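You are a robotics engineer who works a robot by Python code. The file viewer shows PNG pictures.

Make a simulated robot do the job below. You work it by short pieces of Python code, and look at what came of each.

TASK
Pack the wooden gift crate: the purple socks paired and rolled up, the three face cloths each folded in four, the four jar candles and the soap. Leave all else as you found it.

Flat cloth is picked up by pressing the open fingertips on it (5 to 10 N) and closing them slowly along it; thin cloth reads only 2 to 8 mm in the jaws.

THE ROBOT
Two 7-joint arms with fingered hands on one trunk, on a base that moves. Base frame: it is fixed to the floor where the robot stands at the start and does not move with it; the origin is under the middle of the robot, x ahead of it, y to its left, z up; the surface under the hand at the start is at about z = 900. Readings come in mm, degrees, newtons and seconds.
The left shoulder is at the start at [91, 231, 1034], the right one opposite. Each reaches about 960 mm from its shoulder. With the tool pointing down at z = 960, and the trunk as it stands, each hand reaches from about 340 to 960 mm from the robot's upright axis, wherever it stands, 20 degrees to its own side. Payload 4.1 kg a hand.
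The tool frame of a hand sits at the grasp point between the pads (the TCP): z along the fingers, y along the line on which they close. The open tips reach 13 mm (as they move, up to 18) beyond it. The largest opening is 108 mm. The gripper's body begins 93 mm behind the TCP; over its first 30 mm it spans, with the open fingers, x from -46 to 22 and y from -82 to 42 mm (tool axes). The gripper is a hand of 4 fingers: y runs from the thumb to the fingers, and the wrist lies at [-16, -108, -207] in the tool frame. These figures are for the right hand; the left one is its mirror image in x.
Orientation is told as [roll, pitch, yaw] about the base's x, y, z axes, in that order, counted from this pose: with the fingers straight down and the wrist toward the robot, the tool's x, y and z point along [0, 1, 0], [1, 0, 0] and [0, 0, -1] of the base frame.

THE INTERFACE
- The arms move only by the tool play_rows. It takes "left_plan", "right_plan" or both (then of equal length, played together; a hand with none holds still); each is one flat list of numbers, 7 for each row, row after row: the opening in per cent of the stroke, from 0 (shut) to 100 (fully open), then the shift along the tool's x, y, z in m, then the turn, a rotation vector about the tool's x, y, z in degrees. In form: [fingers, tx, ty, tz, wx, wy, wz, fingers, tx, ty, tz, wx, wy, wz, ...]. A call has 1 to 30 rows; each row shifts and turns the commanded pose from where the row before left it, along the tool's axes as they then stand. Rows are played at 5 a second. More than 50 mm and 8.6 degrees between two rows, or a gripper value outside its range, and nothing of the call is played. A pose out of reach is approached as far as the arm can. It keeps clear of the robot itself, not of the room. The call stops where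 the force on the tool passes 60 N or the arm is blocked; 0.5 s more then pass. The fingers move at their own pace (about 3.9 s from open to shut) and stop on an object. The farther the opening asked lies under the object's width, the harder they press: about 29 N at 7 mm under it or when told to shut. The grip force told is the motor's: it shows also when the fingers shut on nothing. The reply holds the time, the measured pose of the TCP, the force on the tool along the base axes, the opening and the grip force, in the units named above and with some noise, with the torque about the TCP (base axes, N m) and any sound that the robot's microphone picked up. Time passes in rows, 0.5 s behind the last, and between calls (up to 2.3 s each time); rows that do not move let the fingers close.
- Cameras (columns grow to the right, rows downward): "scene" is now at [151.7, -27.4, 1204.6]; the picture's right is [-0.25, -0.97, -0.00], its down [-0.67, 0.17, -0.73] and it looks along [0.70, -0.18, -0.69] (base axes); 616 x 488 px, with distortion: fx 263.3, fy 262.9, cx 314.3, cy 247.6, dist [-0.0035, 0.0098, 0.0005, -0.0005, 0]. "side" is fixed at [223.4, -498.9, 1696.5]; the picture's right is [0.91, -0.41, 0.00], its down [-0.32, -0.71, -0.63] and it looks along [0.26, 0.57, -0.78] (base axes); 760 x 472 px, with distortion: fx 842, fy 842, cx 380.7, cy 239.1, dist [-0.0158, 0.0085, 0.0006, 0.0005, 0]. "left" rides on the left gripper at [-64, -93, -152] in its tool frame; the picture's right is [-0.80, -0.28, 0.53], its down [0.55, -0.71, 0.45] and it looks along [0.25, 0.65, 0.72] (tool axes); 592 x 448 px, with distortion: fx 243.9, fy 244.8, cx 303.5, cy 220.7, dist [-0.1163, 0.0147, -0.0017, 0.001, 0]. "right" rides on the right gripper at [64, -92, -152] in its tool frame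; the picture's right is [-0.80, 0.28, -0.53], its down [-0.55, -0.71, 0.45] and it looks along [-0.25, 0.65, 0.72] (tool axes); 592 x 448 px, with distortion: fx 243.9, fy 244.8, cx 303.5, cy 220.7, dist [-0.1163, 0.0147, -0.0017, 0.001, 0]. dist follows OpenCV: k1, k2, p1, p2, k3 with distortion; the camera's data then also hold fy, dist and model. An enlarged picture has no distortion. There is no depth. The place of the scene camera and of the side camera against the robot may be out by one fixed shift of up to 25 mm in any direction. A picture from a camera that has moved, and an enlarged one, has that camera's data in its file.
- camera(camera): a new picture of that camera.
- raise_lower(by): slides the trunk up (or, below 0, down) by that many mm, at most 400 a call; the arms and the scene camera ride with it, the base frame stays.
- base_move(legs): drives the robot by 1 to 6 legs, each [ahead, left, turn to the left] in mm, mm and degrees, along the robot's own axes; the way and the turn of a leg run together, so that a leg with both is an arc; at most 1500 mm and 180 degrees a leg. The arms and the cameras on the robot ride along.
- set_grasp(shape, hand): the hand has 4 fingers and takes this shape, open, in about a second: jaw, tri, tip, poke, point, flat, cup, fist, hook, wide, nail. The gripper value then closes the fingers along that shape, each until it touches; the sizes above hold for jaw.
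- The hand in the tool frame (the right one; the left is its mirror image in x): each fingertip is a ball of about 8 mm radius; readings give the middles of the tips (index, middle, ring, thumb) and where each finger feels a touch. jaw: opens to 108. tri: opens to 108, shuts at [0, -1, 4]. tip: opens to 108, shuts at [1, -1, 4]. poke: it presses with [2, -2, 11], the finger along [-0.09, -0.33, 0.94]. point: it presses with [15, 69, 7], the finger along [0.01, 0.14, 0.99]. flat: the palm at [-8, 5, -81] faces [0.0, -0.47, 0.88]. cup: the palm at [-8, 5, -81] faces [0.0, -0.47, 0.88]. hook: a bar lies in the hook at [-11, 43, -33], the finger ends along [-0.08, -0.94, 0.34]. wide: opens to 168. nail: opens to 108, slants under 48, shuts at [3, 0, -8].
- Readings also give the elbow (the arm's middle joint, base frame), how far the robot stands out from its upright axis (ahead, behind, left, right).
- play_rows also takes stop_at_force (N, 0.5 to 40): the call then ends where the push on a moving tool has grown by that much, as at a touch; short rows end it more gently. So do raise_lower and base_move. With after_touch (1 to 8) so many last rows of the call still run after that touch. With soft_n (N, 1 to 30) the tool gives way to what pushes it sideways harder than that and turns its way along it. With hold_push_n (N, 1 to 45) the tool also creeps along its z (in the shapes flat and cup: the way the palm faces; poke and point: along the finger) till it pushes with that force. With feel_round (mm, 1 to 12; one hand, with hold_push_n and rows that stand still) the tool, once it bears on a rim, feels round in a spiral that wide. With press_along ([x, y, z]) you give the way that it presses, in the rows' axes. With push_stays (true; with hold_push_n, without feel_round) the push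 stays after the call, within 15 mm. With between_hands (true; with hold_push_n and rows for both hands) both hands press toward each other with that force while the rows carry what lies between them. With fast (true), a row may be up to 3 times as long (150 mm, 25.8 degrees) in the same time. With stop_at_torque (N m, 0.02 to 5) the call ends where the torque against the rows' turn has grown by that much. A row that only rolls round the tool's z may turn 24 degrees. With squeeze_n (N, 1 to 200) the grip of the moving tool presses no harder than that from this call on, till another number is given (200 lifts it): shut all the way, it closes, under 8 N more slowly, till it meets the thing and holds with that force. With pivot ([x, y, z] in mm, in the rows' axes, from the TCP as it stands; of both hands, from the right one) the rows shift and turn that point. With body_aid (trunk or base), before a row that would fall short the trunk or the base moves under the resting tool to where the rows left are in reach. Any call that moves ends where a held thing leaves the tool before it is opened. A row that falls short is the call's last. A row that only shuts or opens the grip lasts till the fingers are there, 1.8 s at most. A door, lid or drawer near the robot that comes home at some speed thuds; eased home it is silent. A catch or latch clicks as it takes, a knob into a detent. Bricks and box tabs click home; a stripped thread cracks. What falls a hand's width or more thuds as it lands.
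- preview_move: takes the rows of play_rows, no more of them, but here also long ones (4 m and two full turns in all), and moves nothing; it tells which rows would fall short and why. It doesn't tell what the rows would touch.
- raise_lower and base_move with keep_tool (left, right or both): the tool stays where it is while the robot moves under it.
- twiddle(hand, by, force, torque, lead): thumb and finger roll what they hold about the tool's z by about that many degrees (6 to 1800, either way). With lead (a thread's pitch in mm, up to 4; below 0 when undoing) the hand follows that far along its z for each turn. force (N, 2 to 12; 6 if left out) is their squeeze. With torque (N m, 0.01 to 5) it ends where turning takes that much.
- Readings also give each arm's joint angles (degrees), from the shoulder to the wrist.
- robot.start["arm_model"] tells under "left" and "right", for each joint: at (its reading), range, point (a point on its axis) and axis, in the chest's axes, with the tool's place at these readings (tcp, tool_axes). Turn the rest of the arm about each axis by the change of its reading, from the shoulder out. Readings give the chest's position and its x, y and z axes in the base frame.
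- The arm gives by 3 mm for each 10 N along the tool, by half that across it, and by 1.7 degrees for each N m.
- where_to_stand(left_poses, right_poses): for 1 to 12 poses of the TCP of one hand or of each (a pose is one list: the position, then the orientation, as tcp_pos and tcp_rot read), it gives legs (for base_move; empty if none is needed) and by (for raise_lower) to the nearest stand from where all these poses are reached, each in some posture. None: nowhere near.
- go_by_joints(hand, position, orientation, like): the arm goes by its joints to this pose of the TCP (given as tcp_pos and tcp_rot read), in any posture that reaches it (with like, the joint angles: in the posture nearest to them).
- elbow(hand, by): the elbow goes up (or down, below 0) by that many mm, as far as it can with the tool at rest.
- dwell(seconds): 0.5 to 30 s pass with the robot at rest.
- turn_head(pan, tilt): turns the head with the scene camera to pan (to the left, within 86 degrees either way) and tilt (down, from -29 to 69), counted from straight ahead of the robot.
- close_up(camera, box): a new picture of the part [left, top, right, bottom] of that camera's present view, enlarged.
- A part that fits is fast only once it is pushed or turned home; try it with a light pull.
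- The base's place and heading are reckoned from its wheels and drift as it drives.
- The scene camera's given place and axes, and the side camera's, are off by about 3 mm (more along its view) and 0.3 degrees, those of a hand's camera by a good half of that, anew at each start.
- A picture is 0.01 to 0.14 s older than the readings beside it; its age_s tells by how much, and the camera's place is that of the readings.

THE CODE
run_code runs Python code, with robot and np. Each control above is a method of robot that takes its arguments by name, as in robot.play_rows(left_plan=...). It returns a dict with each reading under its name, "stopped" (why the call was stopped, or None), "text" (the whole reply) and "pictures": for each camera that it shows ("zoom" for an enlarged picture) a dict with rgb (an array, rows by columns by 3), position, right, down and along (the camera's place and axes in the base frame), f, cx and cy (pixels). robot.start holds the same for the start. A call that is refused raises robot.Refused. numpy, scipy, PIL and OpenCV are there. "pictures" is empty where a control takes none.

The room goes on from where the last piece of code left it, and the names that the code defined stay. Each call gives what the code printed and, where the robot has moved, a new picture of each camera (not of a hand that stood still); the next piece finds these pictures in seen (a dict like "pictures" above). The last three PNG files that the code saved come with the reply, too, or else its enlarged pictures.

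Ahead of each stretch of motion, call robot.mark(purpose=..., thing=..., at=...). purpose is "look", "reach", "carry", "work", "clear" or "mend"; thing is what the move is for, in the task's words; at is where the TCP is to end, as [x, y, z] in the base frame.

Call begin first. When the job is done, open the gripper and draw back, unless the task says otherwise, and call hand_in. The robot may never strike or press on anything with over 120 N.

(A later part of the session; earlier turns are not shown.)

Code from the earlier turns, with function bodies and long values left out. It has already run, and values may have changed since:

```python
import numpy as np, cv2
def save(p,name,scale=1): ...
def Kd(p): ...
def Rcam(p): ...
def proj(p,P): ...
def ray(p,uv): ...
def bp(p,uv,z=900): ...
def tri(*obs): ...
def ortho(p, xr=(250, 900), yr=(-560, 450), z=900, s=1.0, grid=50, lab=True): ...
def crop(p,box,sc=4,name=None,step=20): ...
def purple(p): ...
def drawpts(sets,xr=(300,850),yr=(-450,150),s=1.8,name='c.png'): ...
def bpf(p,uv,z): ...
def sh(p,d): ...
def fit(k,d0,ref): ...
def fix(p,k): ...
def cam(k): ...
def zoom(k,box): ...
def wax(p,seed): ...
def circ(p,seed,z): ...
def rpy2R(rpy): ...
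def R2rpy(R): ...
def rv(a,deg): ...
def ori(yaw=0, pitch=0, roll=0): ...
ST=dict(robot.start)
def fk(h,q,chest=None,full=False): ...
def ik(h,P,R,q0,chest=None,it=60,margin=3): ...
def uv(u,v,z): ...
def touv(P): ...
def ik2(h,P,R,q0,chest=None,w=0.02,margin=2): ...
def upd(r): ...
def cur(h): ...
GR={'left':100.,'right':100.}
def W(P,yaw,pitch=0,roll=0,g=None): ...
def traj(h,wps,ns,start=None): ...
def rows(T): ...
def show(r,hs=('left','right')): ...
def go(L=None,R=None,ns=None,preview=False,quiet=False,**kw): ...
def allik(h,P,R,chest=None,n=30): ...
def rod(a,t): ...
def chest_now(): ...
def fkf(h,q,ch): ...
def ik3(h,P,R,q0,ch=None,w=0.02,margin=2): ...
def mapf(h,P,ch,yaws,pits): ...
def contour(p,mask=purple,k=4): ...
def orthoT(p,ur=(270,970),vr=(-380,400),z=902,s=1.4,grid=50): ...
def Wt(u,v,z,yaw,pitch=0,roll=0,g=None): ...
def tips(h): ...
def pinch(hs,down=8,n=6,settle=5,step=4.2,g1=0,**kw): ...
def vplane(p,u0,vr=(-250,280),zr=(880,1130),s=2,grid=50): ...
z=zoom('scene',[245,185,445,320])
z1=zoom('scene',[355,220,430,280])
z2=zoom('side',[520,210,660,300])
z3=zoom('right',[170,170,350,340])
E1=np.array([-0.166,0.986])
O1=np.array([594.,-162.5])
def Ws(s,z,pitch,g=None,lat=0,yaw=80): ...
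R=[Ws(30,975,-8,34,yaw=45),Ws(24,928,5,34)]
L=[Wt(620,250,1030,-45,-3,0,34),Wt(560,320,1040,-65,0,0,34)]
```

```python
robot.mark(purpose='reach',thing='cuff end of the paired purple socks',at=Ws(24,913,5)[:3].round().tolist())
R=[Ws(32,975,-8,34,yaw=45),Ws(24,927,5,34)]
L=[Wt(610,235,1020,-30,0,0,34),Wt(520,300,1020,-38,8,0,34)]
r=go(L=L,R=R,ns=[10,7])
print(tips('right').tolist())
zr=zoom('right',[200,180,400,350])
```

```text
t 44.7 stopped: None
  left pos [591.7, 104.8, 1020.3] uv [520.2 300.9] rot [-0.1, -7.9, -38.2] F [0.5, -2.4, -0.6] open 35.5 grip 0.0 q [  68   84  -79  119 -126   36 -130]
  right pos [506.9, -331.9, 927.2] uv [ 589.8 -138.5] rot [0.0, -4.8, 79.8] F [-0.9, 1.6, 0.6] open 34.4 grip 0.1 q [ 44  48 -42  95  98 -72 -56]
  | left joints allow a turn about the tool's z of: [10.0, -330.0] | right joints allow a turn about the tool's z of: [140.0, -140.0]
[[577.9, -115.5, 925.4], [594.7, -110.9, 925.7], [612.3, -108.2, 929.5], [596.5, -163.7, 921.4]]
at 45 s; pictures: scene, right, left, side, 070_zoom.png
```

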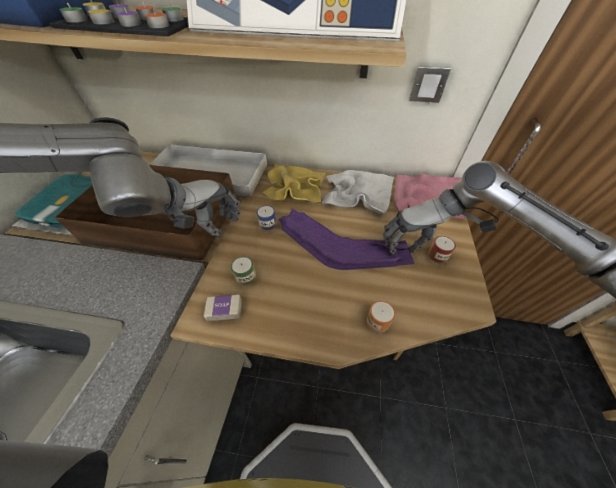

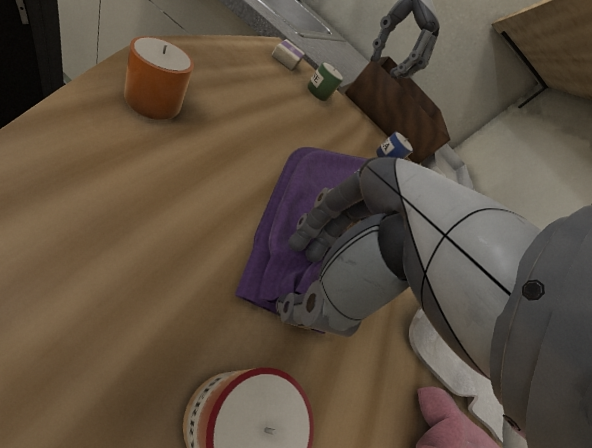

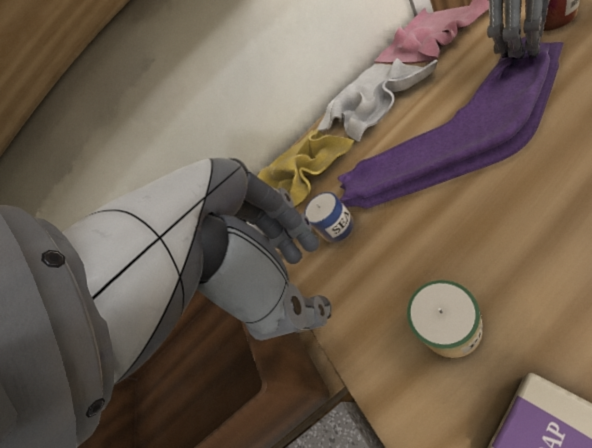

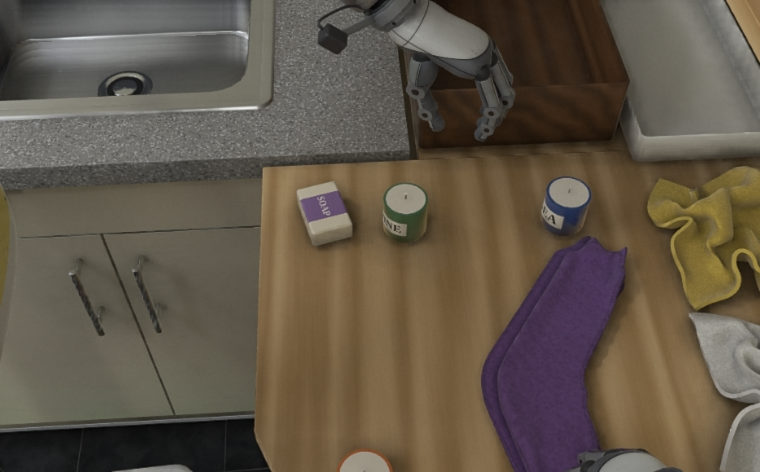

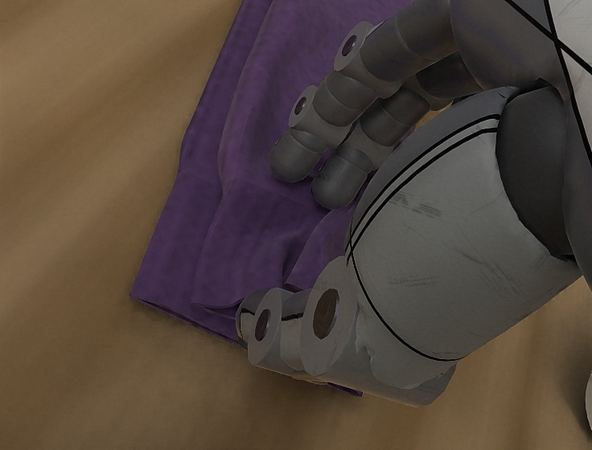

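```python
def pinch(hs,down=8,n=6,settle=4,step=4.2,g1=0,anchor=0,gs=8,dy=0,**kw):
    # anchor +1: fingers stay put, -1: thumb stays put; gs: opening (%) at which the hold is expected
    g0=max(GR[h] for h in hs); k=int(np.ceil((g0-g1)/step)); plans={}
    for h in hs:
        R=rpy2R(ST[h+'_tcp_rot']); yh=R[:,1].copy(); yh[2]=0; yh/=np.linalg.norm(yh)
        d=R.T@(np.array([0,0,-down])+yh*dy)/2000.
        p=([[GR[h],*d,0,0,0]]*2 if down else [])+[[GR[h],0,0,0,0,0,0]]*settle
        G=np.linspace(GR[h],g1,k+1)
        for a,b in zip(G[:-1],G[1:]):
            p.append([b,*(R.T@yh*anchor*(max(a,gs)-max(b,gs))*1.08/2000),0,0,0])
        p+=[[g1,0,0,0,0,0,0]]*2
        plans[h+'_plan']=np.array(p,float).ravel().tolist()
    r=upd(robot.play_rows(**plans,hold_push_n=n,**kw))
    for h in hs: GR[h]=g1
    show(r,hs)
    for h in hs: print('  tips',h,ST[h+'_fingertips'],tips(h).tolist())
    return r
r=pinch(('right',),down=9,n=6,dy=-3,anchor=1,gs=12,squeeze_n=11)
zr=zoom('right',[200,180,400,350]); z=zoom('scene',[355,210,440,280])
```

```text
t 48.6 stopped: None
  right pos [509.0, -321.9, 913.0] uv [ 588.4 -128.4] rot [-0.1, -5.0, 79.9] F [-1.1, 0.1, 6.7] open 15.1 grip 11.5 q [ 44  46 -43  94  96 -71 -56]
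  | left_mean force: [0.96, -0.36, 0.3] | right_mean force: [-1.32, -0.22, 6.26] | right joints allow a turn about the tool's z of: [150.0, -140.0]
  tips right [[7.9, 10.9, 2.4], [-10.4, 13.5, 2.3], [-26.8, 10.3, 0.0], [0.4, -9.4, 1.2]] [[578.7, -118.9, 911.5], [596.3, -113.2, 911.9], [613.0, -113.7, 913.9], [589.6, -137.6, 911.0]]
at 49 s; pictures: scene, right, side, 073_zoom.png, 074_zoom.png
```

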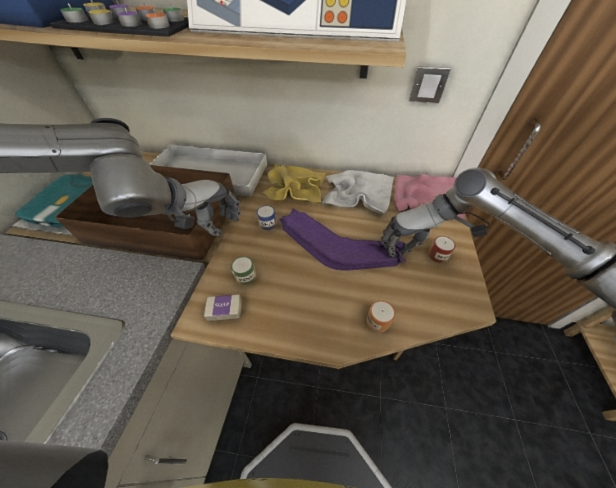

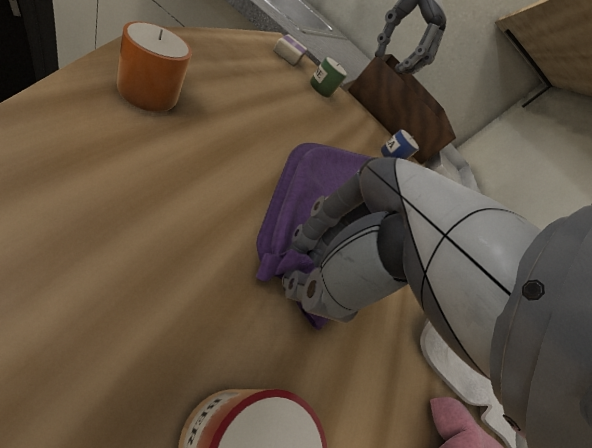

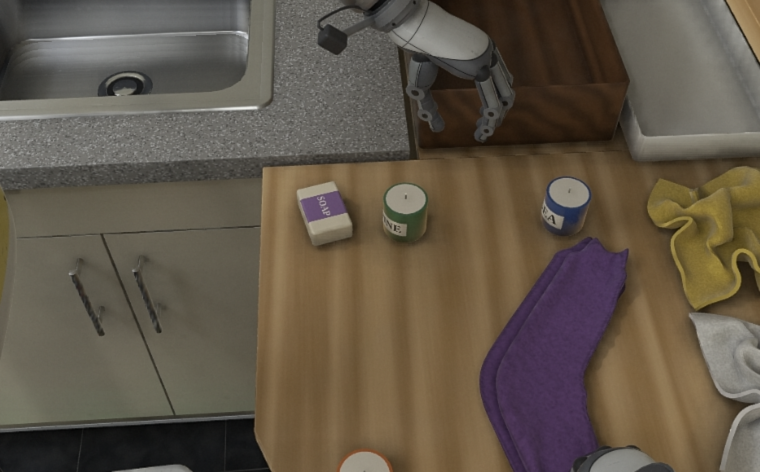

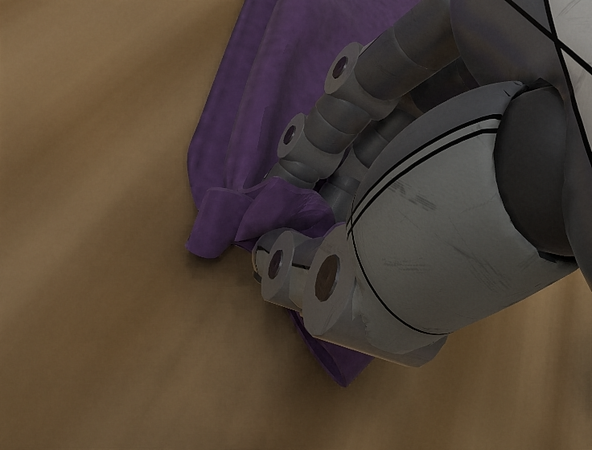

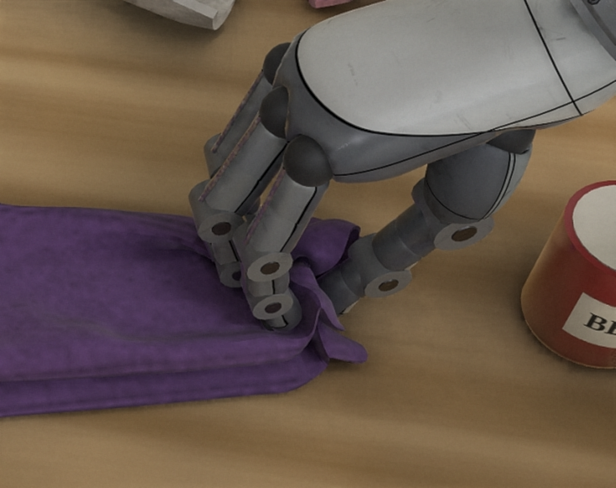

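```python
robot.mark(purpose='work',thing='roll up the purple socks',at=Ws(122,937,-60)[:3].round().tolist())
r=go(R=[Ws(41,932,-5),Ws(63,954,-24),Ws(93,952,-44),Ws(118,938,-60)],ns=[3,4,4,4])
print(tips('right').tolist())
zr=zoom('right',[170,170,430,380]); z=zoom('scene',[325,200,425,280]); zl=zoom('left',[430,20,590,150])
```

```text
t 53.0 stopped: None
  right pos [524.2, -241.3, 935.8] uv [575.1 -47.5] rot [0.1, 60.0, 80.2] F [-0.7, 1.7, -2.9] open 11.5 grip 11.3 q [  72   21  -82   89   68 -102  -15]
  | right joints allow a turn about the tool's z of: [140.0, -70.0]
[[565.4, -46.4, 925.3], [584.4, -42.8, 924.8], [601.1, -38.9, 928.4], [574.9, -52.8, 942.0]]
at 53 s; pictures: scene, right, side, 077_zoom.png, 078_zoom.png, 079_zoom.png
```

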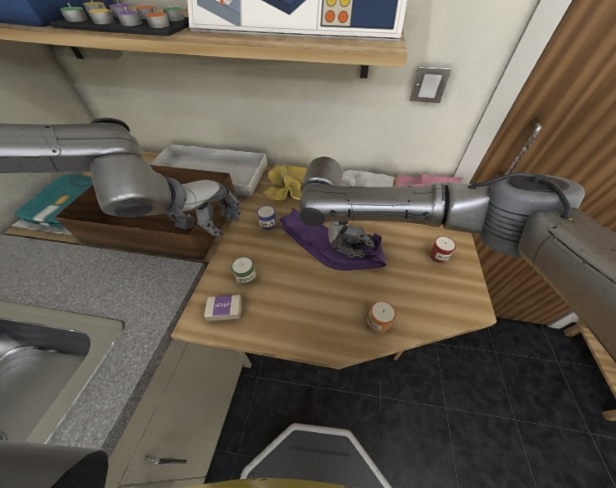

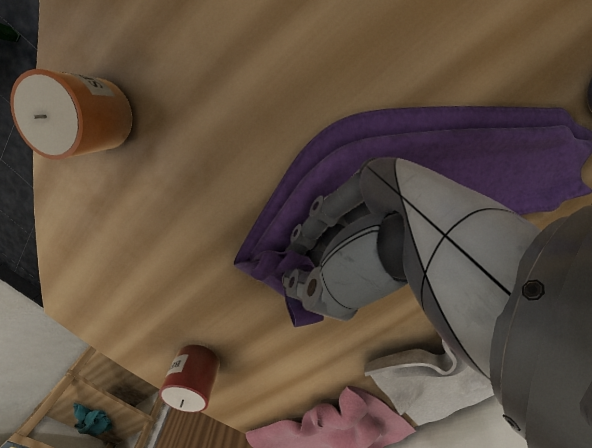

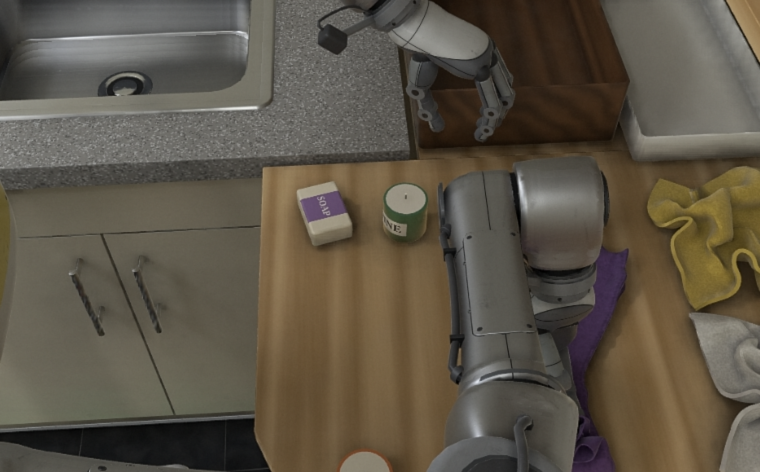

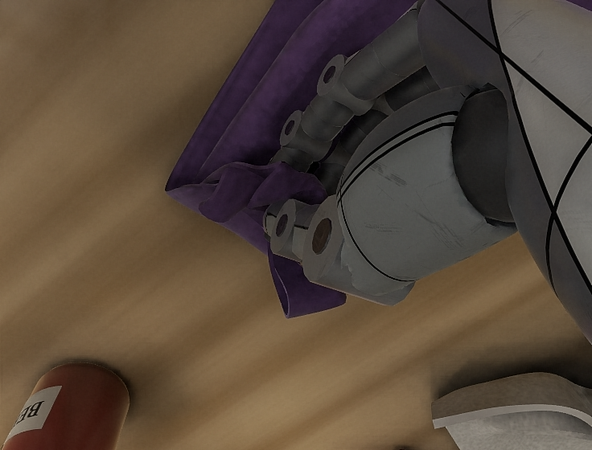

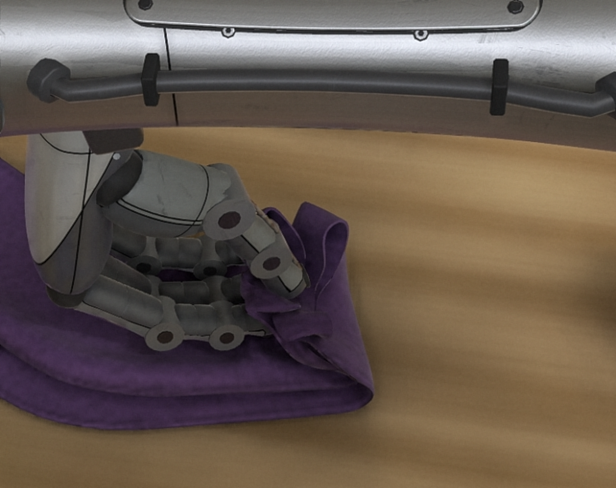

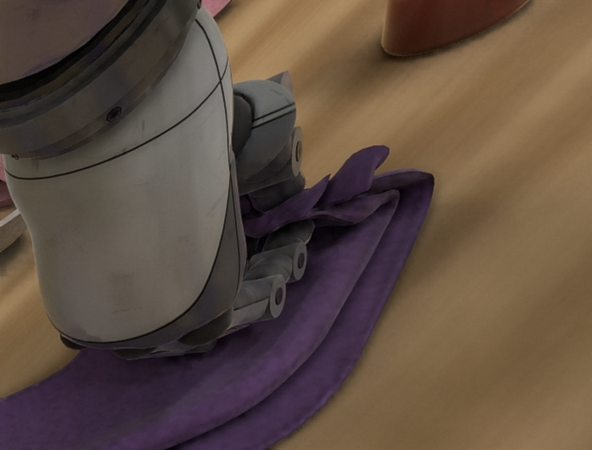

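```python
r=go(R=[Ws(120,933,-60,16),Ws(130,936,-60,26),Ws(168,950,-56,34),Ws(150,985,-30,44)],ns=[2,2,4,5])
z=zoom('scene',[320,205,430,292]); save(orthoT(z,ur=(480,700),vr=(-180,100),s=3.5,z=912),'o1.png')
zr=zoom('right',[130,170,430,400]); save(zr,'o2.png',1.4); zl=zoom('left',[430,20,590,150]); save(zl,'o3.png',1.4)
```

```text
t 56.1 stopped: None
  right pos [529.4, -208.1, 985.0] uv [568.6 -14.5] rot [-0.3, 30.2, 79.9] F [-0.3, 2.0, -3.7] open 45.5 grip 0.1 q [ 67  32 -64 101  76 -90 -19]
  | right joints allow a turn about the tool's z of: [180.0, -150.0]
at 56 s; pictures: scene, right, side, o1.png, o2.png, o3.png
```

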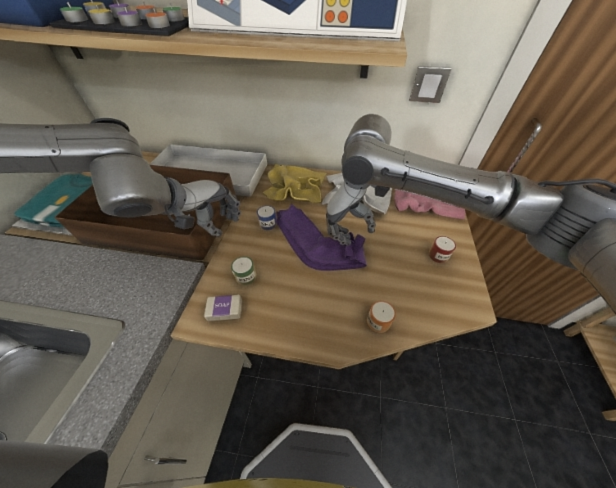

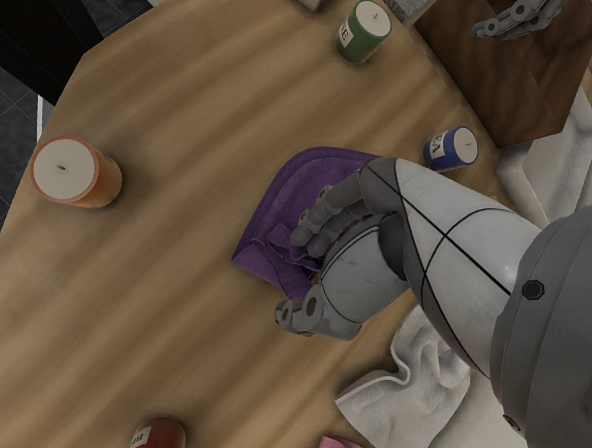

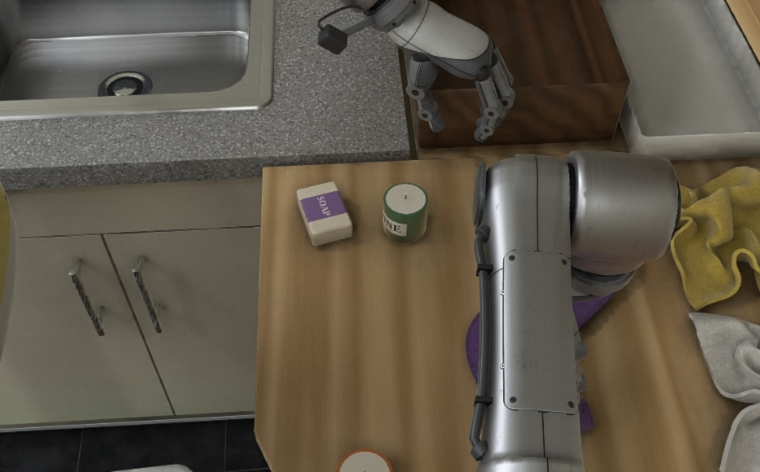

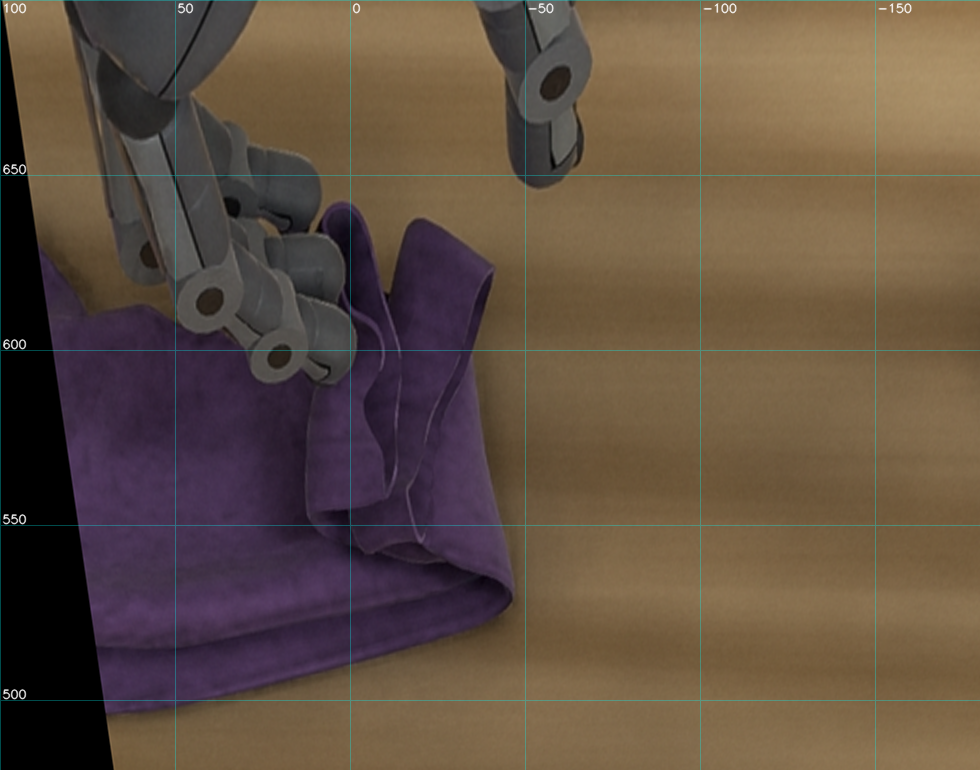

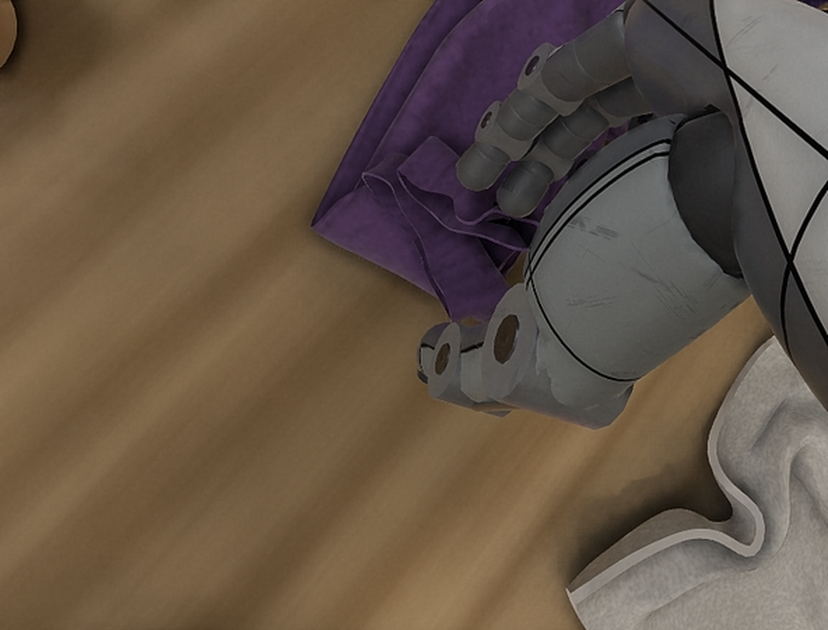

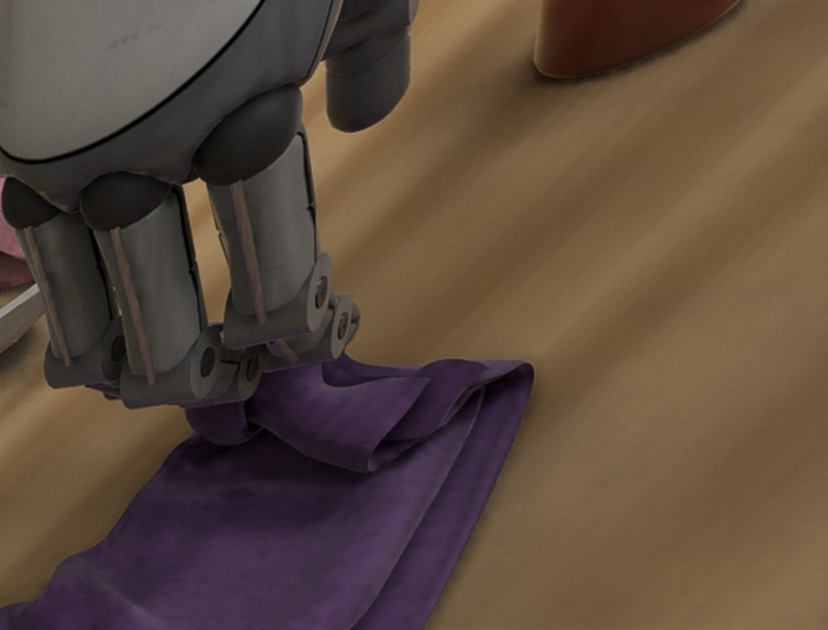

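```python
z=zoom('scene',[245,185,400,300]); save(orthoT(z,ur=(470,770),vr=(-100,300),s=2.8,z=907),'o1.png')
print('sea',circ(cam('side'),(568,191),953))
z1=zoom('scene',[325,222,385,275]); save(z1,'o2.png',1.6)
```

```text
sea [ 781.2 -223.2  281. ]
at 56 s; pictures: o1.png, o2.png
```

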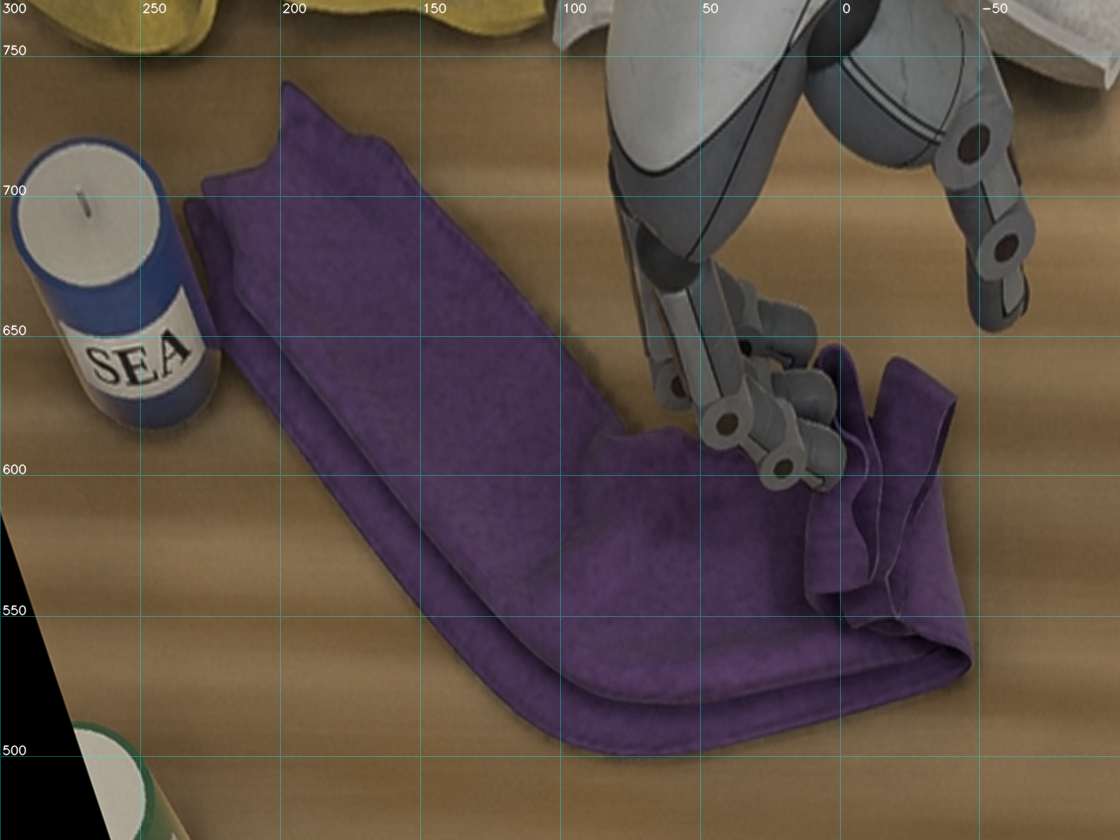

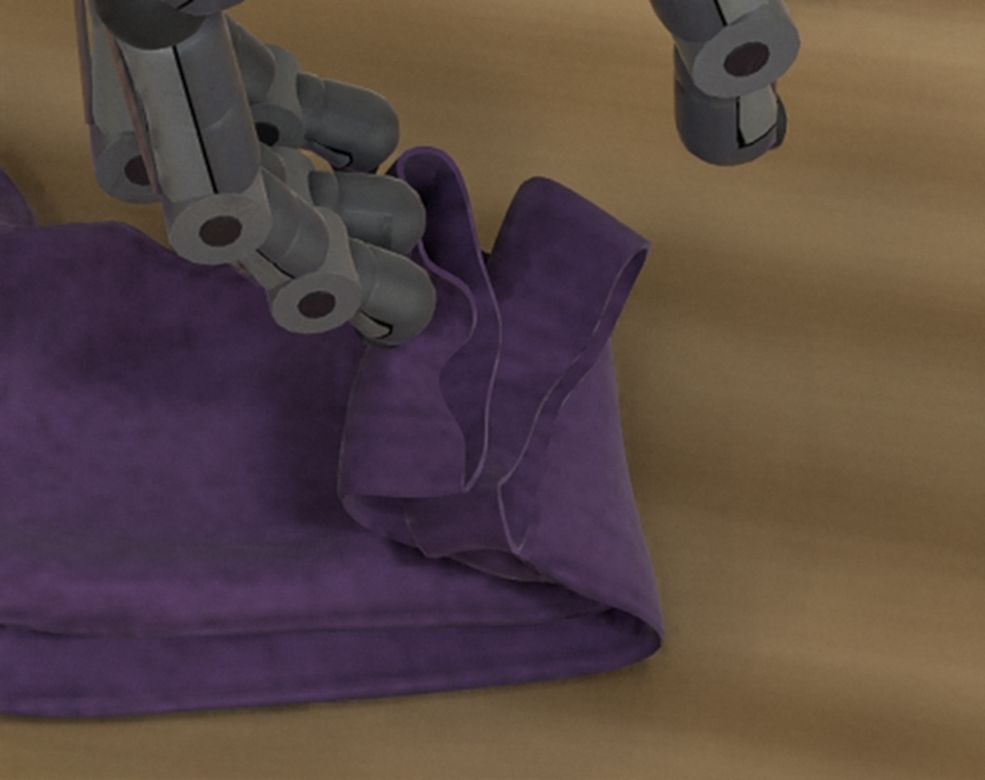

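```python
E1=np.array([-0.19,0.982]); O1=np.array([567.,-40.])
R=[Ws(-15,972,-10,44,yaw=81),Ws(-42,940,5,43,yaw=81),Ws(-25,928,8,43,yaw=81),Ws(22,927,8,43,yaw=81)]
r=go(R=R,ns=[4,3,2,5])
print(tips('right').tolist())
z1=zoom('scene',[315,212,395,280]); save(z1,'o1.png',1.5)
zr=zoom('right',[180,160,400,340]); save(zr,'o2.png',1.4)
```

```text
t 59.3 stopped: None
  right pos [522.1, -209.7, 926.2] uv [562.3 -18.5] rot [0.1, -8.0, 81.0] F [1.2, 1.0, -1.6] open 45.5 grip 0.1 q [ 47  38 -48  99  91 -66 -45]
  | right joints allow a turn about the tool's z of: [140.0, -150.0]
[[547.4, 9.9, 925.8], [565.5, 14.0, 926.9], [583.2, 17.6, 930.5], [571.4, -49.1, 918.9]]
at 59 s; pictures: scene, right, side, o1.png, o2.png
```

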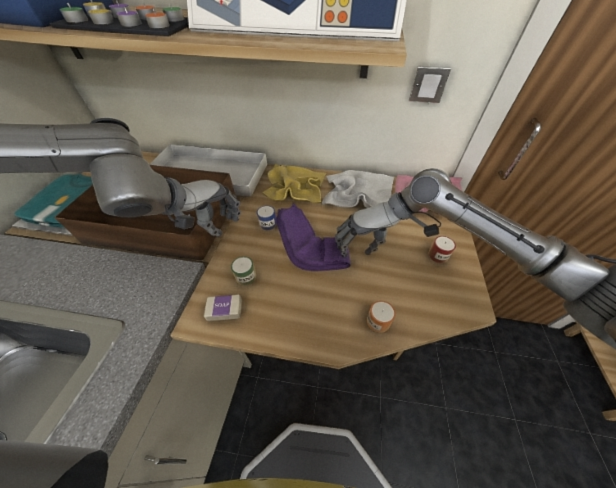

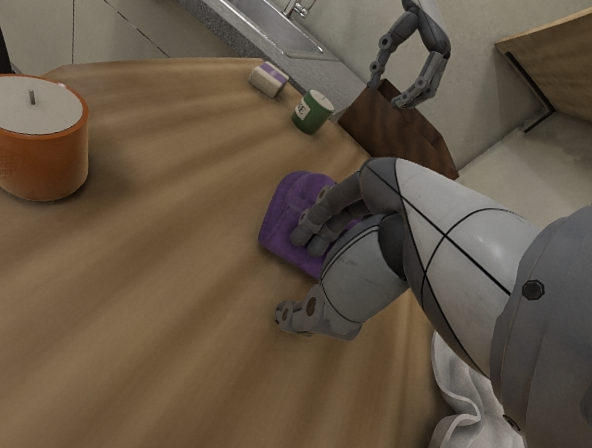

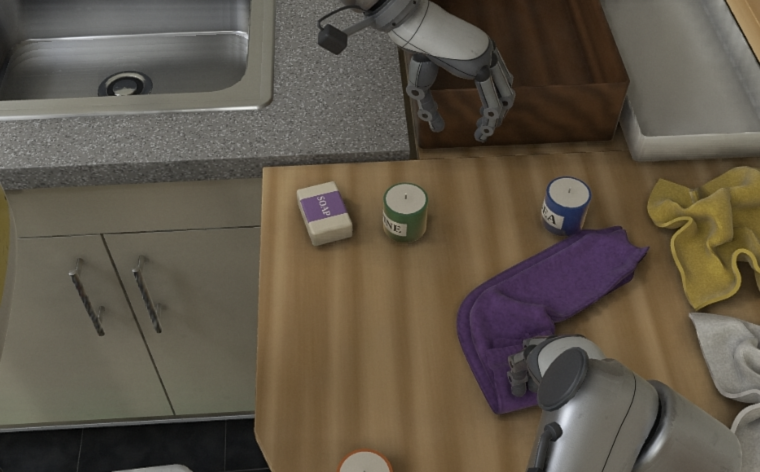

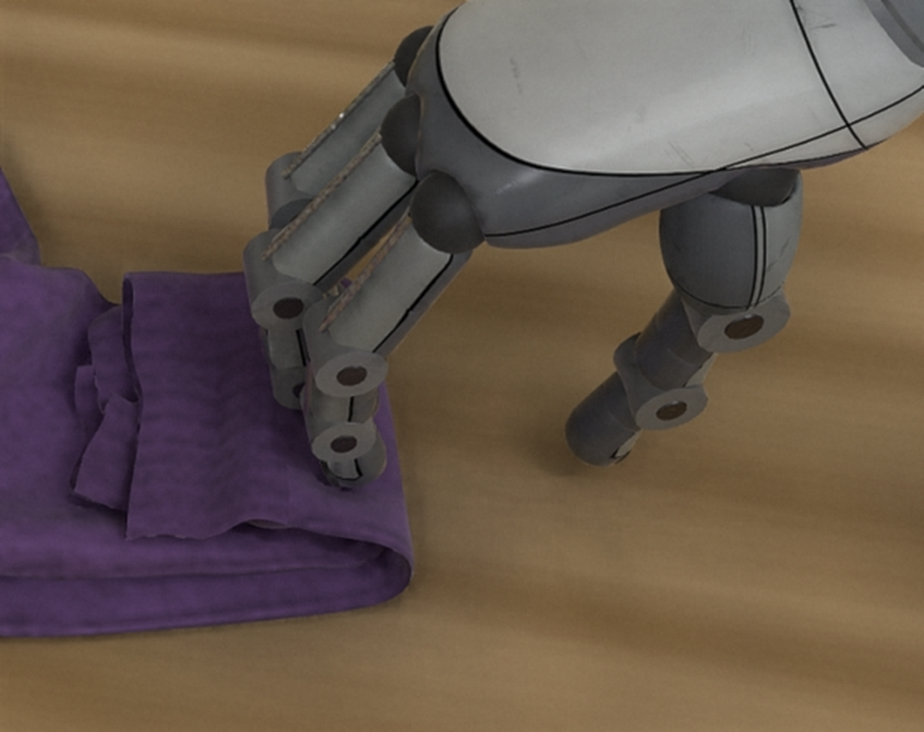

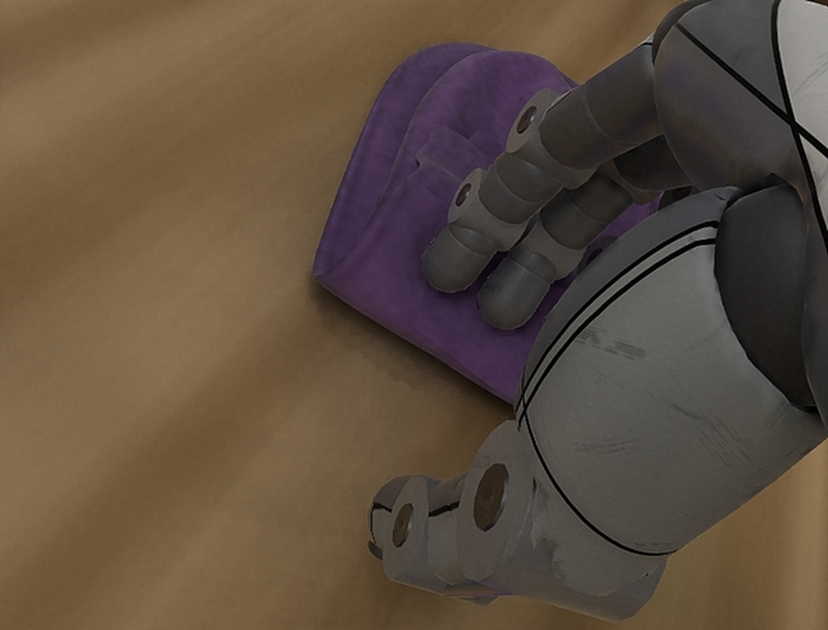

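```python
z=zoom('scene',[245,185,400,300]); save(orthoT(z,ur=(470,780),vr=(-80,300),s=2.8,z=910),'o1.png')
zs=zoom('side',[420,180,680,440]); save(orthoT(zs,ur=(470,780),vr=(-80,300),s=2.8,z=910),'o2.png')
```

```text
at 59 s; pictures: o1.png, o2.png
```

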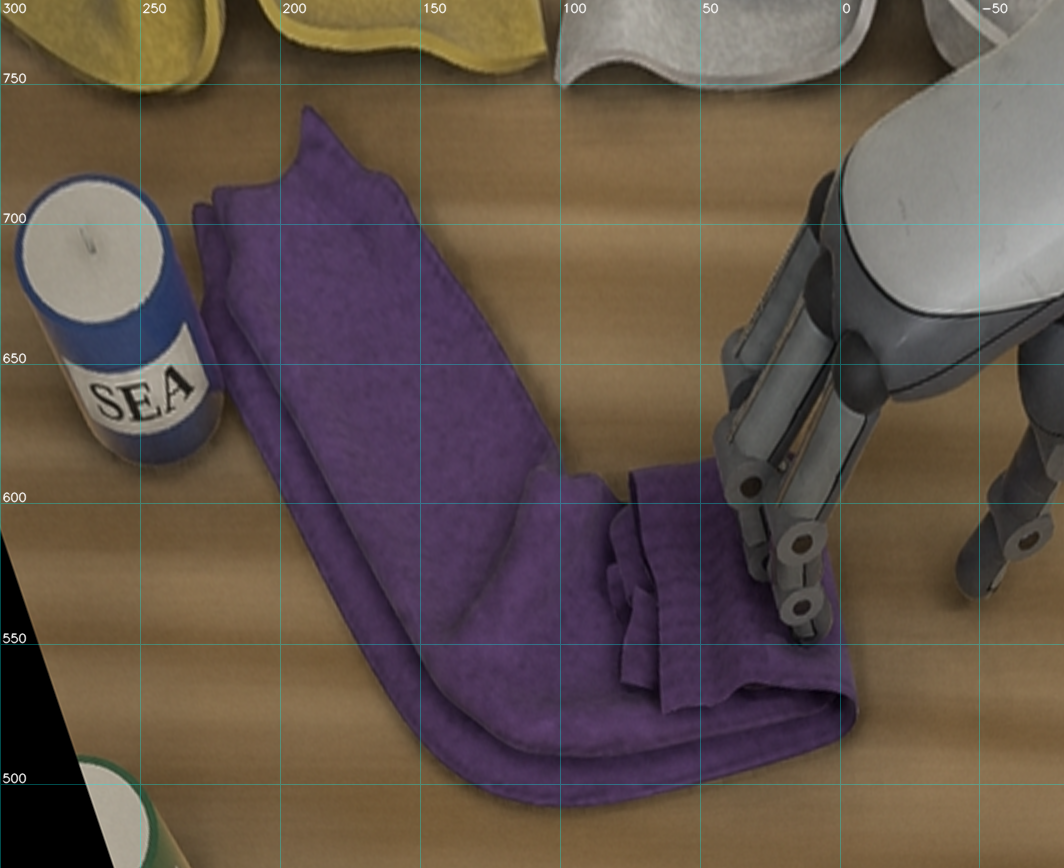

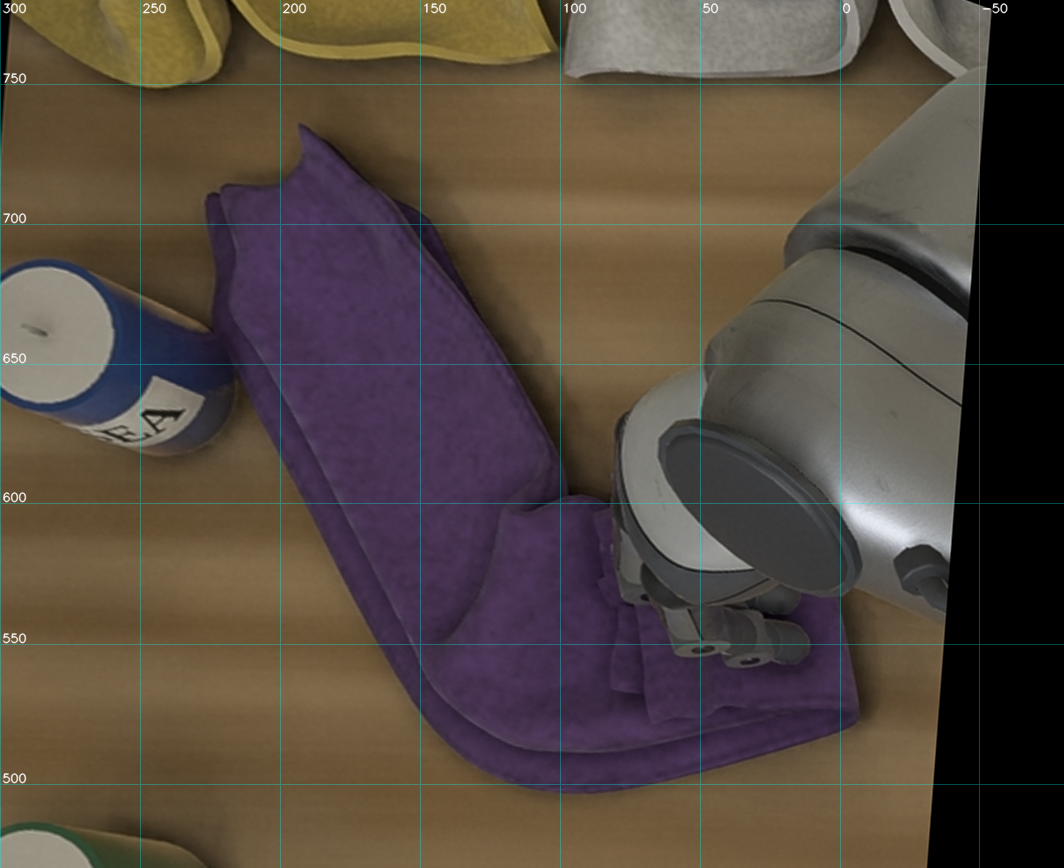

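```python
E1=np.array([-0.13,0.9915]); O1=np.array([564.,1.]); Y=77.5
R=[Ws(-12,940,7,52,yaw=80),Ws(38,938,5,80,yaw=Y),Ws(42,917,5,80,yaw=Y)]
r=go(R=R,ns=[2,5,3])
print(tips('right').tolist())
r=go(R=[Ws(20,917,3,39,yaw=Y)],ns=[10])
print(tips('right').tolist())
z1=zoom('scene',[300,212,380,280]); save(z1,'o1.png',1.5)
zr=zoom('right',[180,160,400,340]); save(zr,'o2.png',1.4)
```

```text
t 61.6 stopped: None
  right pos [539.6, -151.2, 917.6] uv [558.8  42.5] rot [0.3, -5.4, 77.7] F [0.4, 1.2, 0.0] open 88.9 grip 0.1 q [ 49  32 -52  98  82 -64 -35]
  | right joints allow a turn about the tool's z of: [140.0, -160.0]
[[543.0, 90.7, 917.2], [561.4, 94.8, 918.1], [579.3, 96.6, 923.0], [570.8, -6.6, 910.6]]
t 64.3 stopped: None
  right pos [535.1, -171.9, 917.1] uv [561.6  21.5] rot [0.0, -2.9, 77.1] F [0.6, 2.7, 0.3] open 37.4 grip 6.3 q [ 49  34 -52  99  81 -65 -34]
  | right joints allow a turn about the tool's z of: [140.0, -160.0]
[[551.0, 42.0, 914.5], [568.6, 49.4, 916.1], [586.8, 47.6, 918.2], [564.7, -0.7, 914.3]]
at 65 s; pictures: scene, right, side, o1.png, o2.png
```

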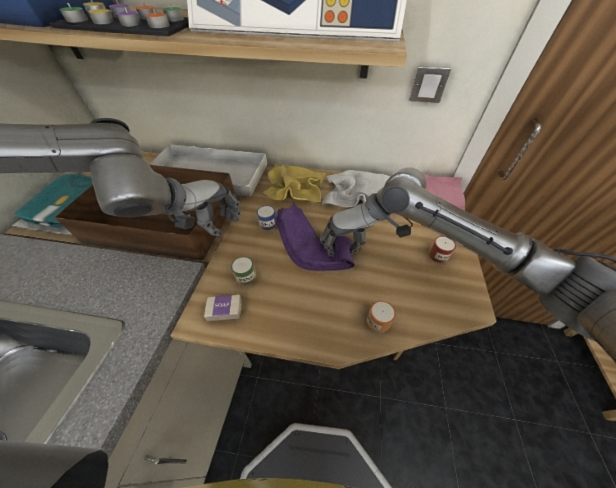

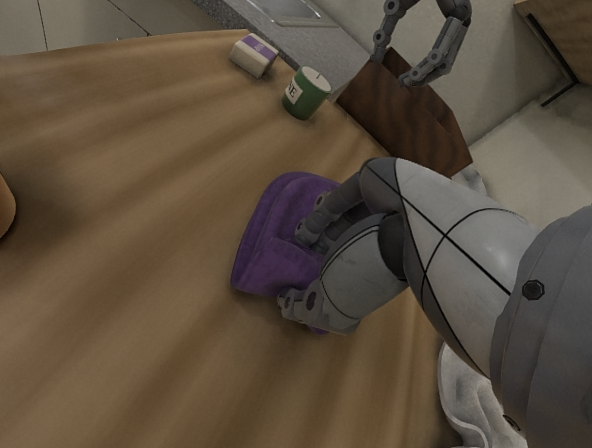

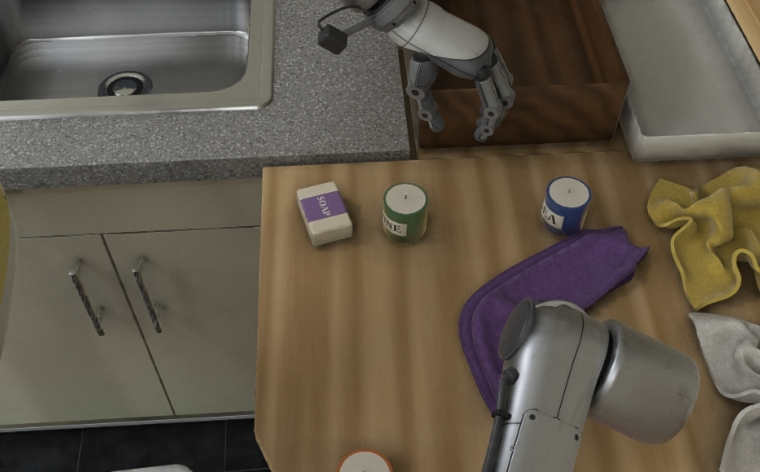

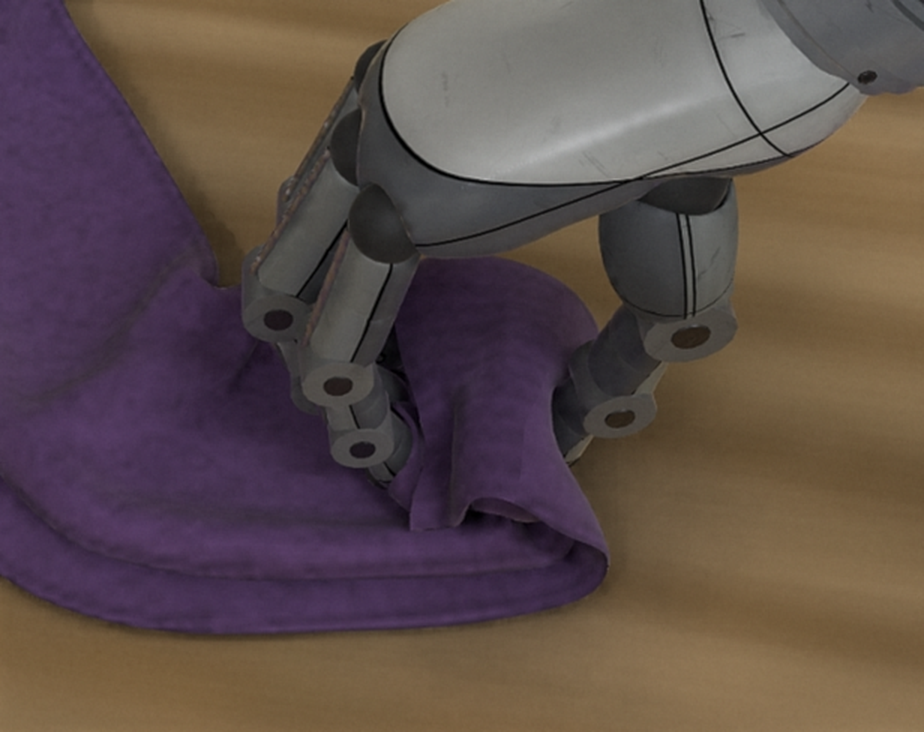

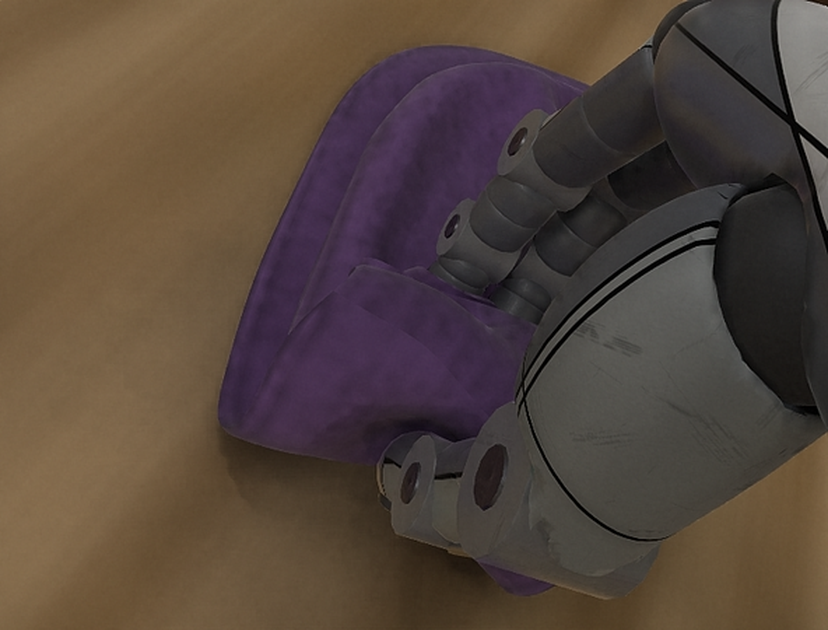

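```python
r=go(R=[Ws(19,920,0,8,yaw=Y),Ws(19,920,0,8,yaw=Y)],ns=[7,1],squeeze_n=11)
print(tips('right').tolist())
if ST['right_opening']>11:
    r=go(R=[Wt(575,-10,927,84,0),Wt(628,-70,926,106,0)],ns=[4,6])
z=zoom('scene',[265,185,430,300]); save(orthoT(z,ur=(470,780),vr=(-150,280),s=2.6,z=910),'o1.png')
zr=zoom('right',[180,160,400,340]); save(zr,'o2.png',1.4)
```

```text
t 67.0 stopped: None
  right pos [534.1, -173.8, 919.8] uv [561.3  19.4] rot [-0.1, 0.0, 77.5] F [0.0, 2.0, -1.1] open 17.3 grip 10.6 q [ 51  34 -54 100  80 -66 -32]
  | right joints allow a turn about the tool's z of: [130.0, -160.0]
[[552.2, 30.9, 916.8], [569.1, 35.9, 917.1], [585.9, 34.2, 919.2], [561.5, 10.3, 919.2]]
t 69.8 stopped: None
  right pos [566.4, -280.9, 926.5] uv [628.3 -70.2] rot [0.1, 0.0, 106.0] F [-0.1, 3.4, -0.5] open 8.6 grip 5.4 q [ 60  32 -50  73 100 -87 -79]
  | right joints allow a turn about the tool's z of: [170.0, -110.0]
at 70 s; pictures: scene, right, side, o1.png, o2.png
```

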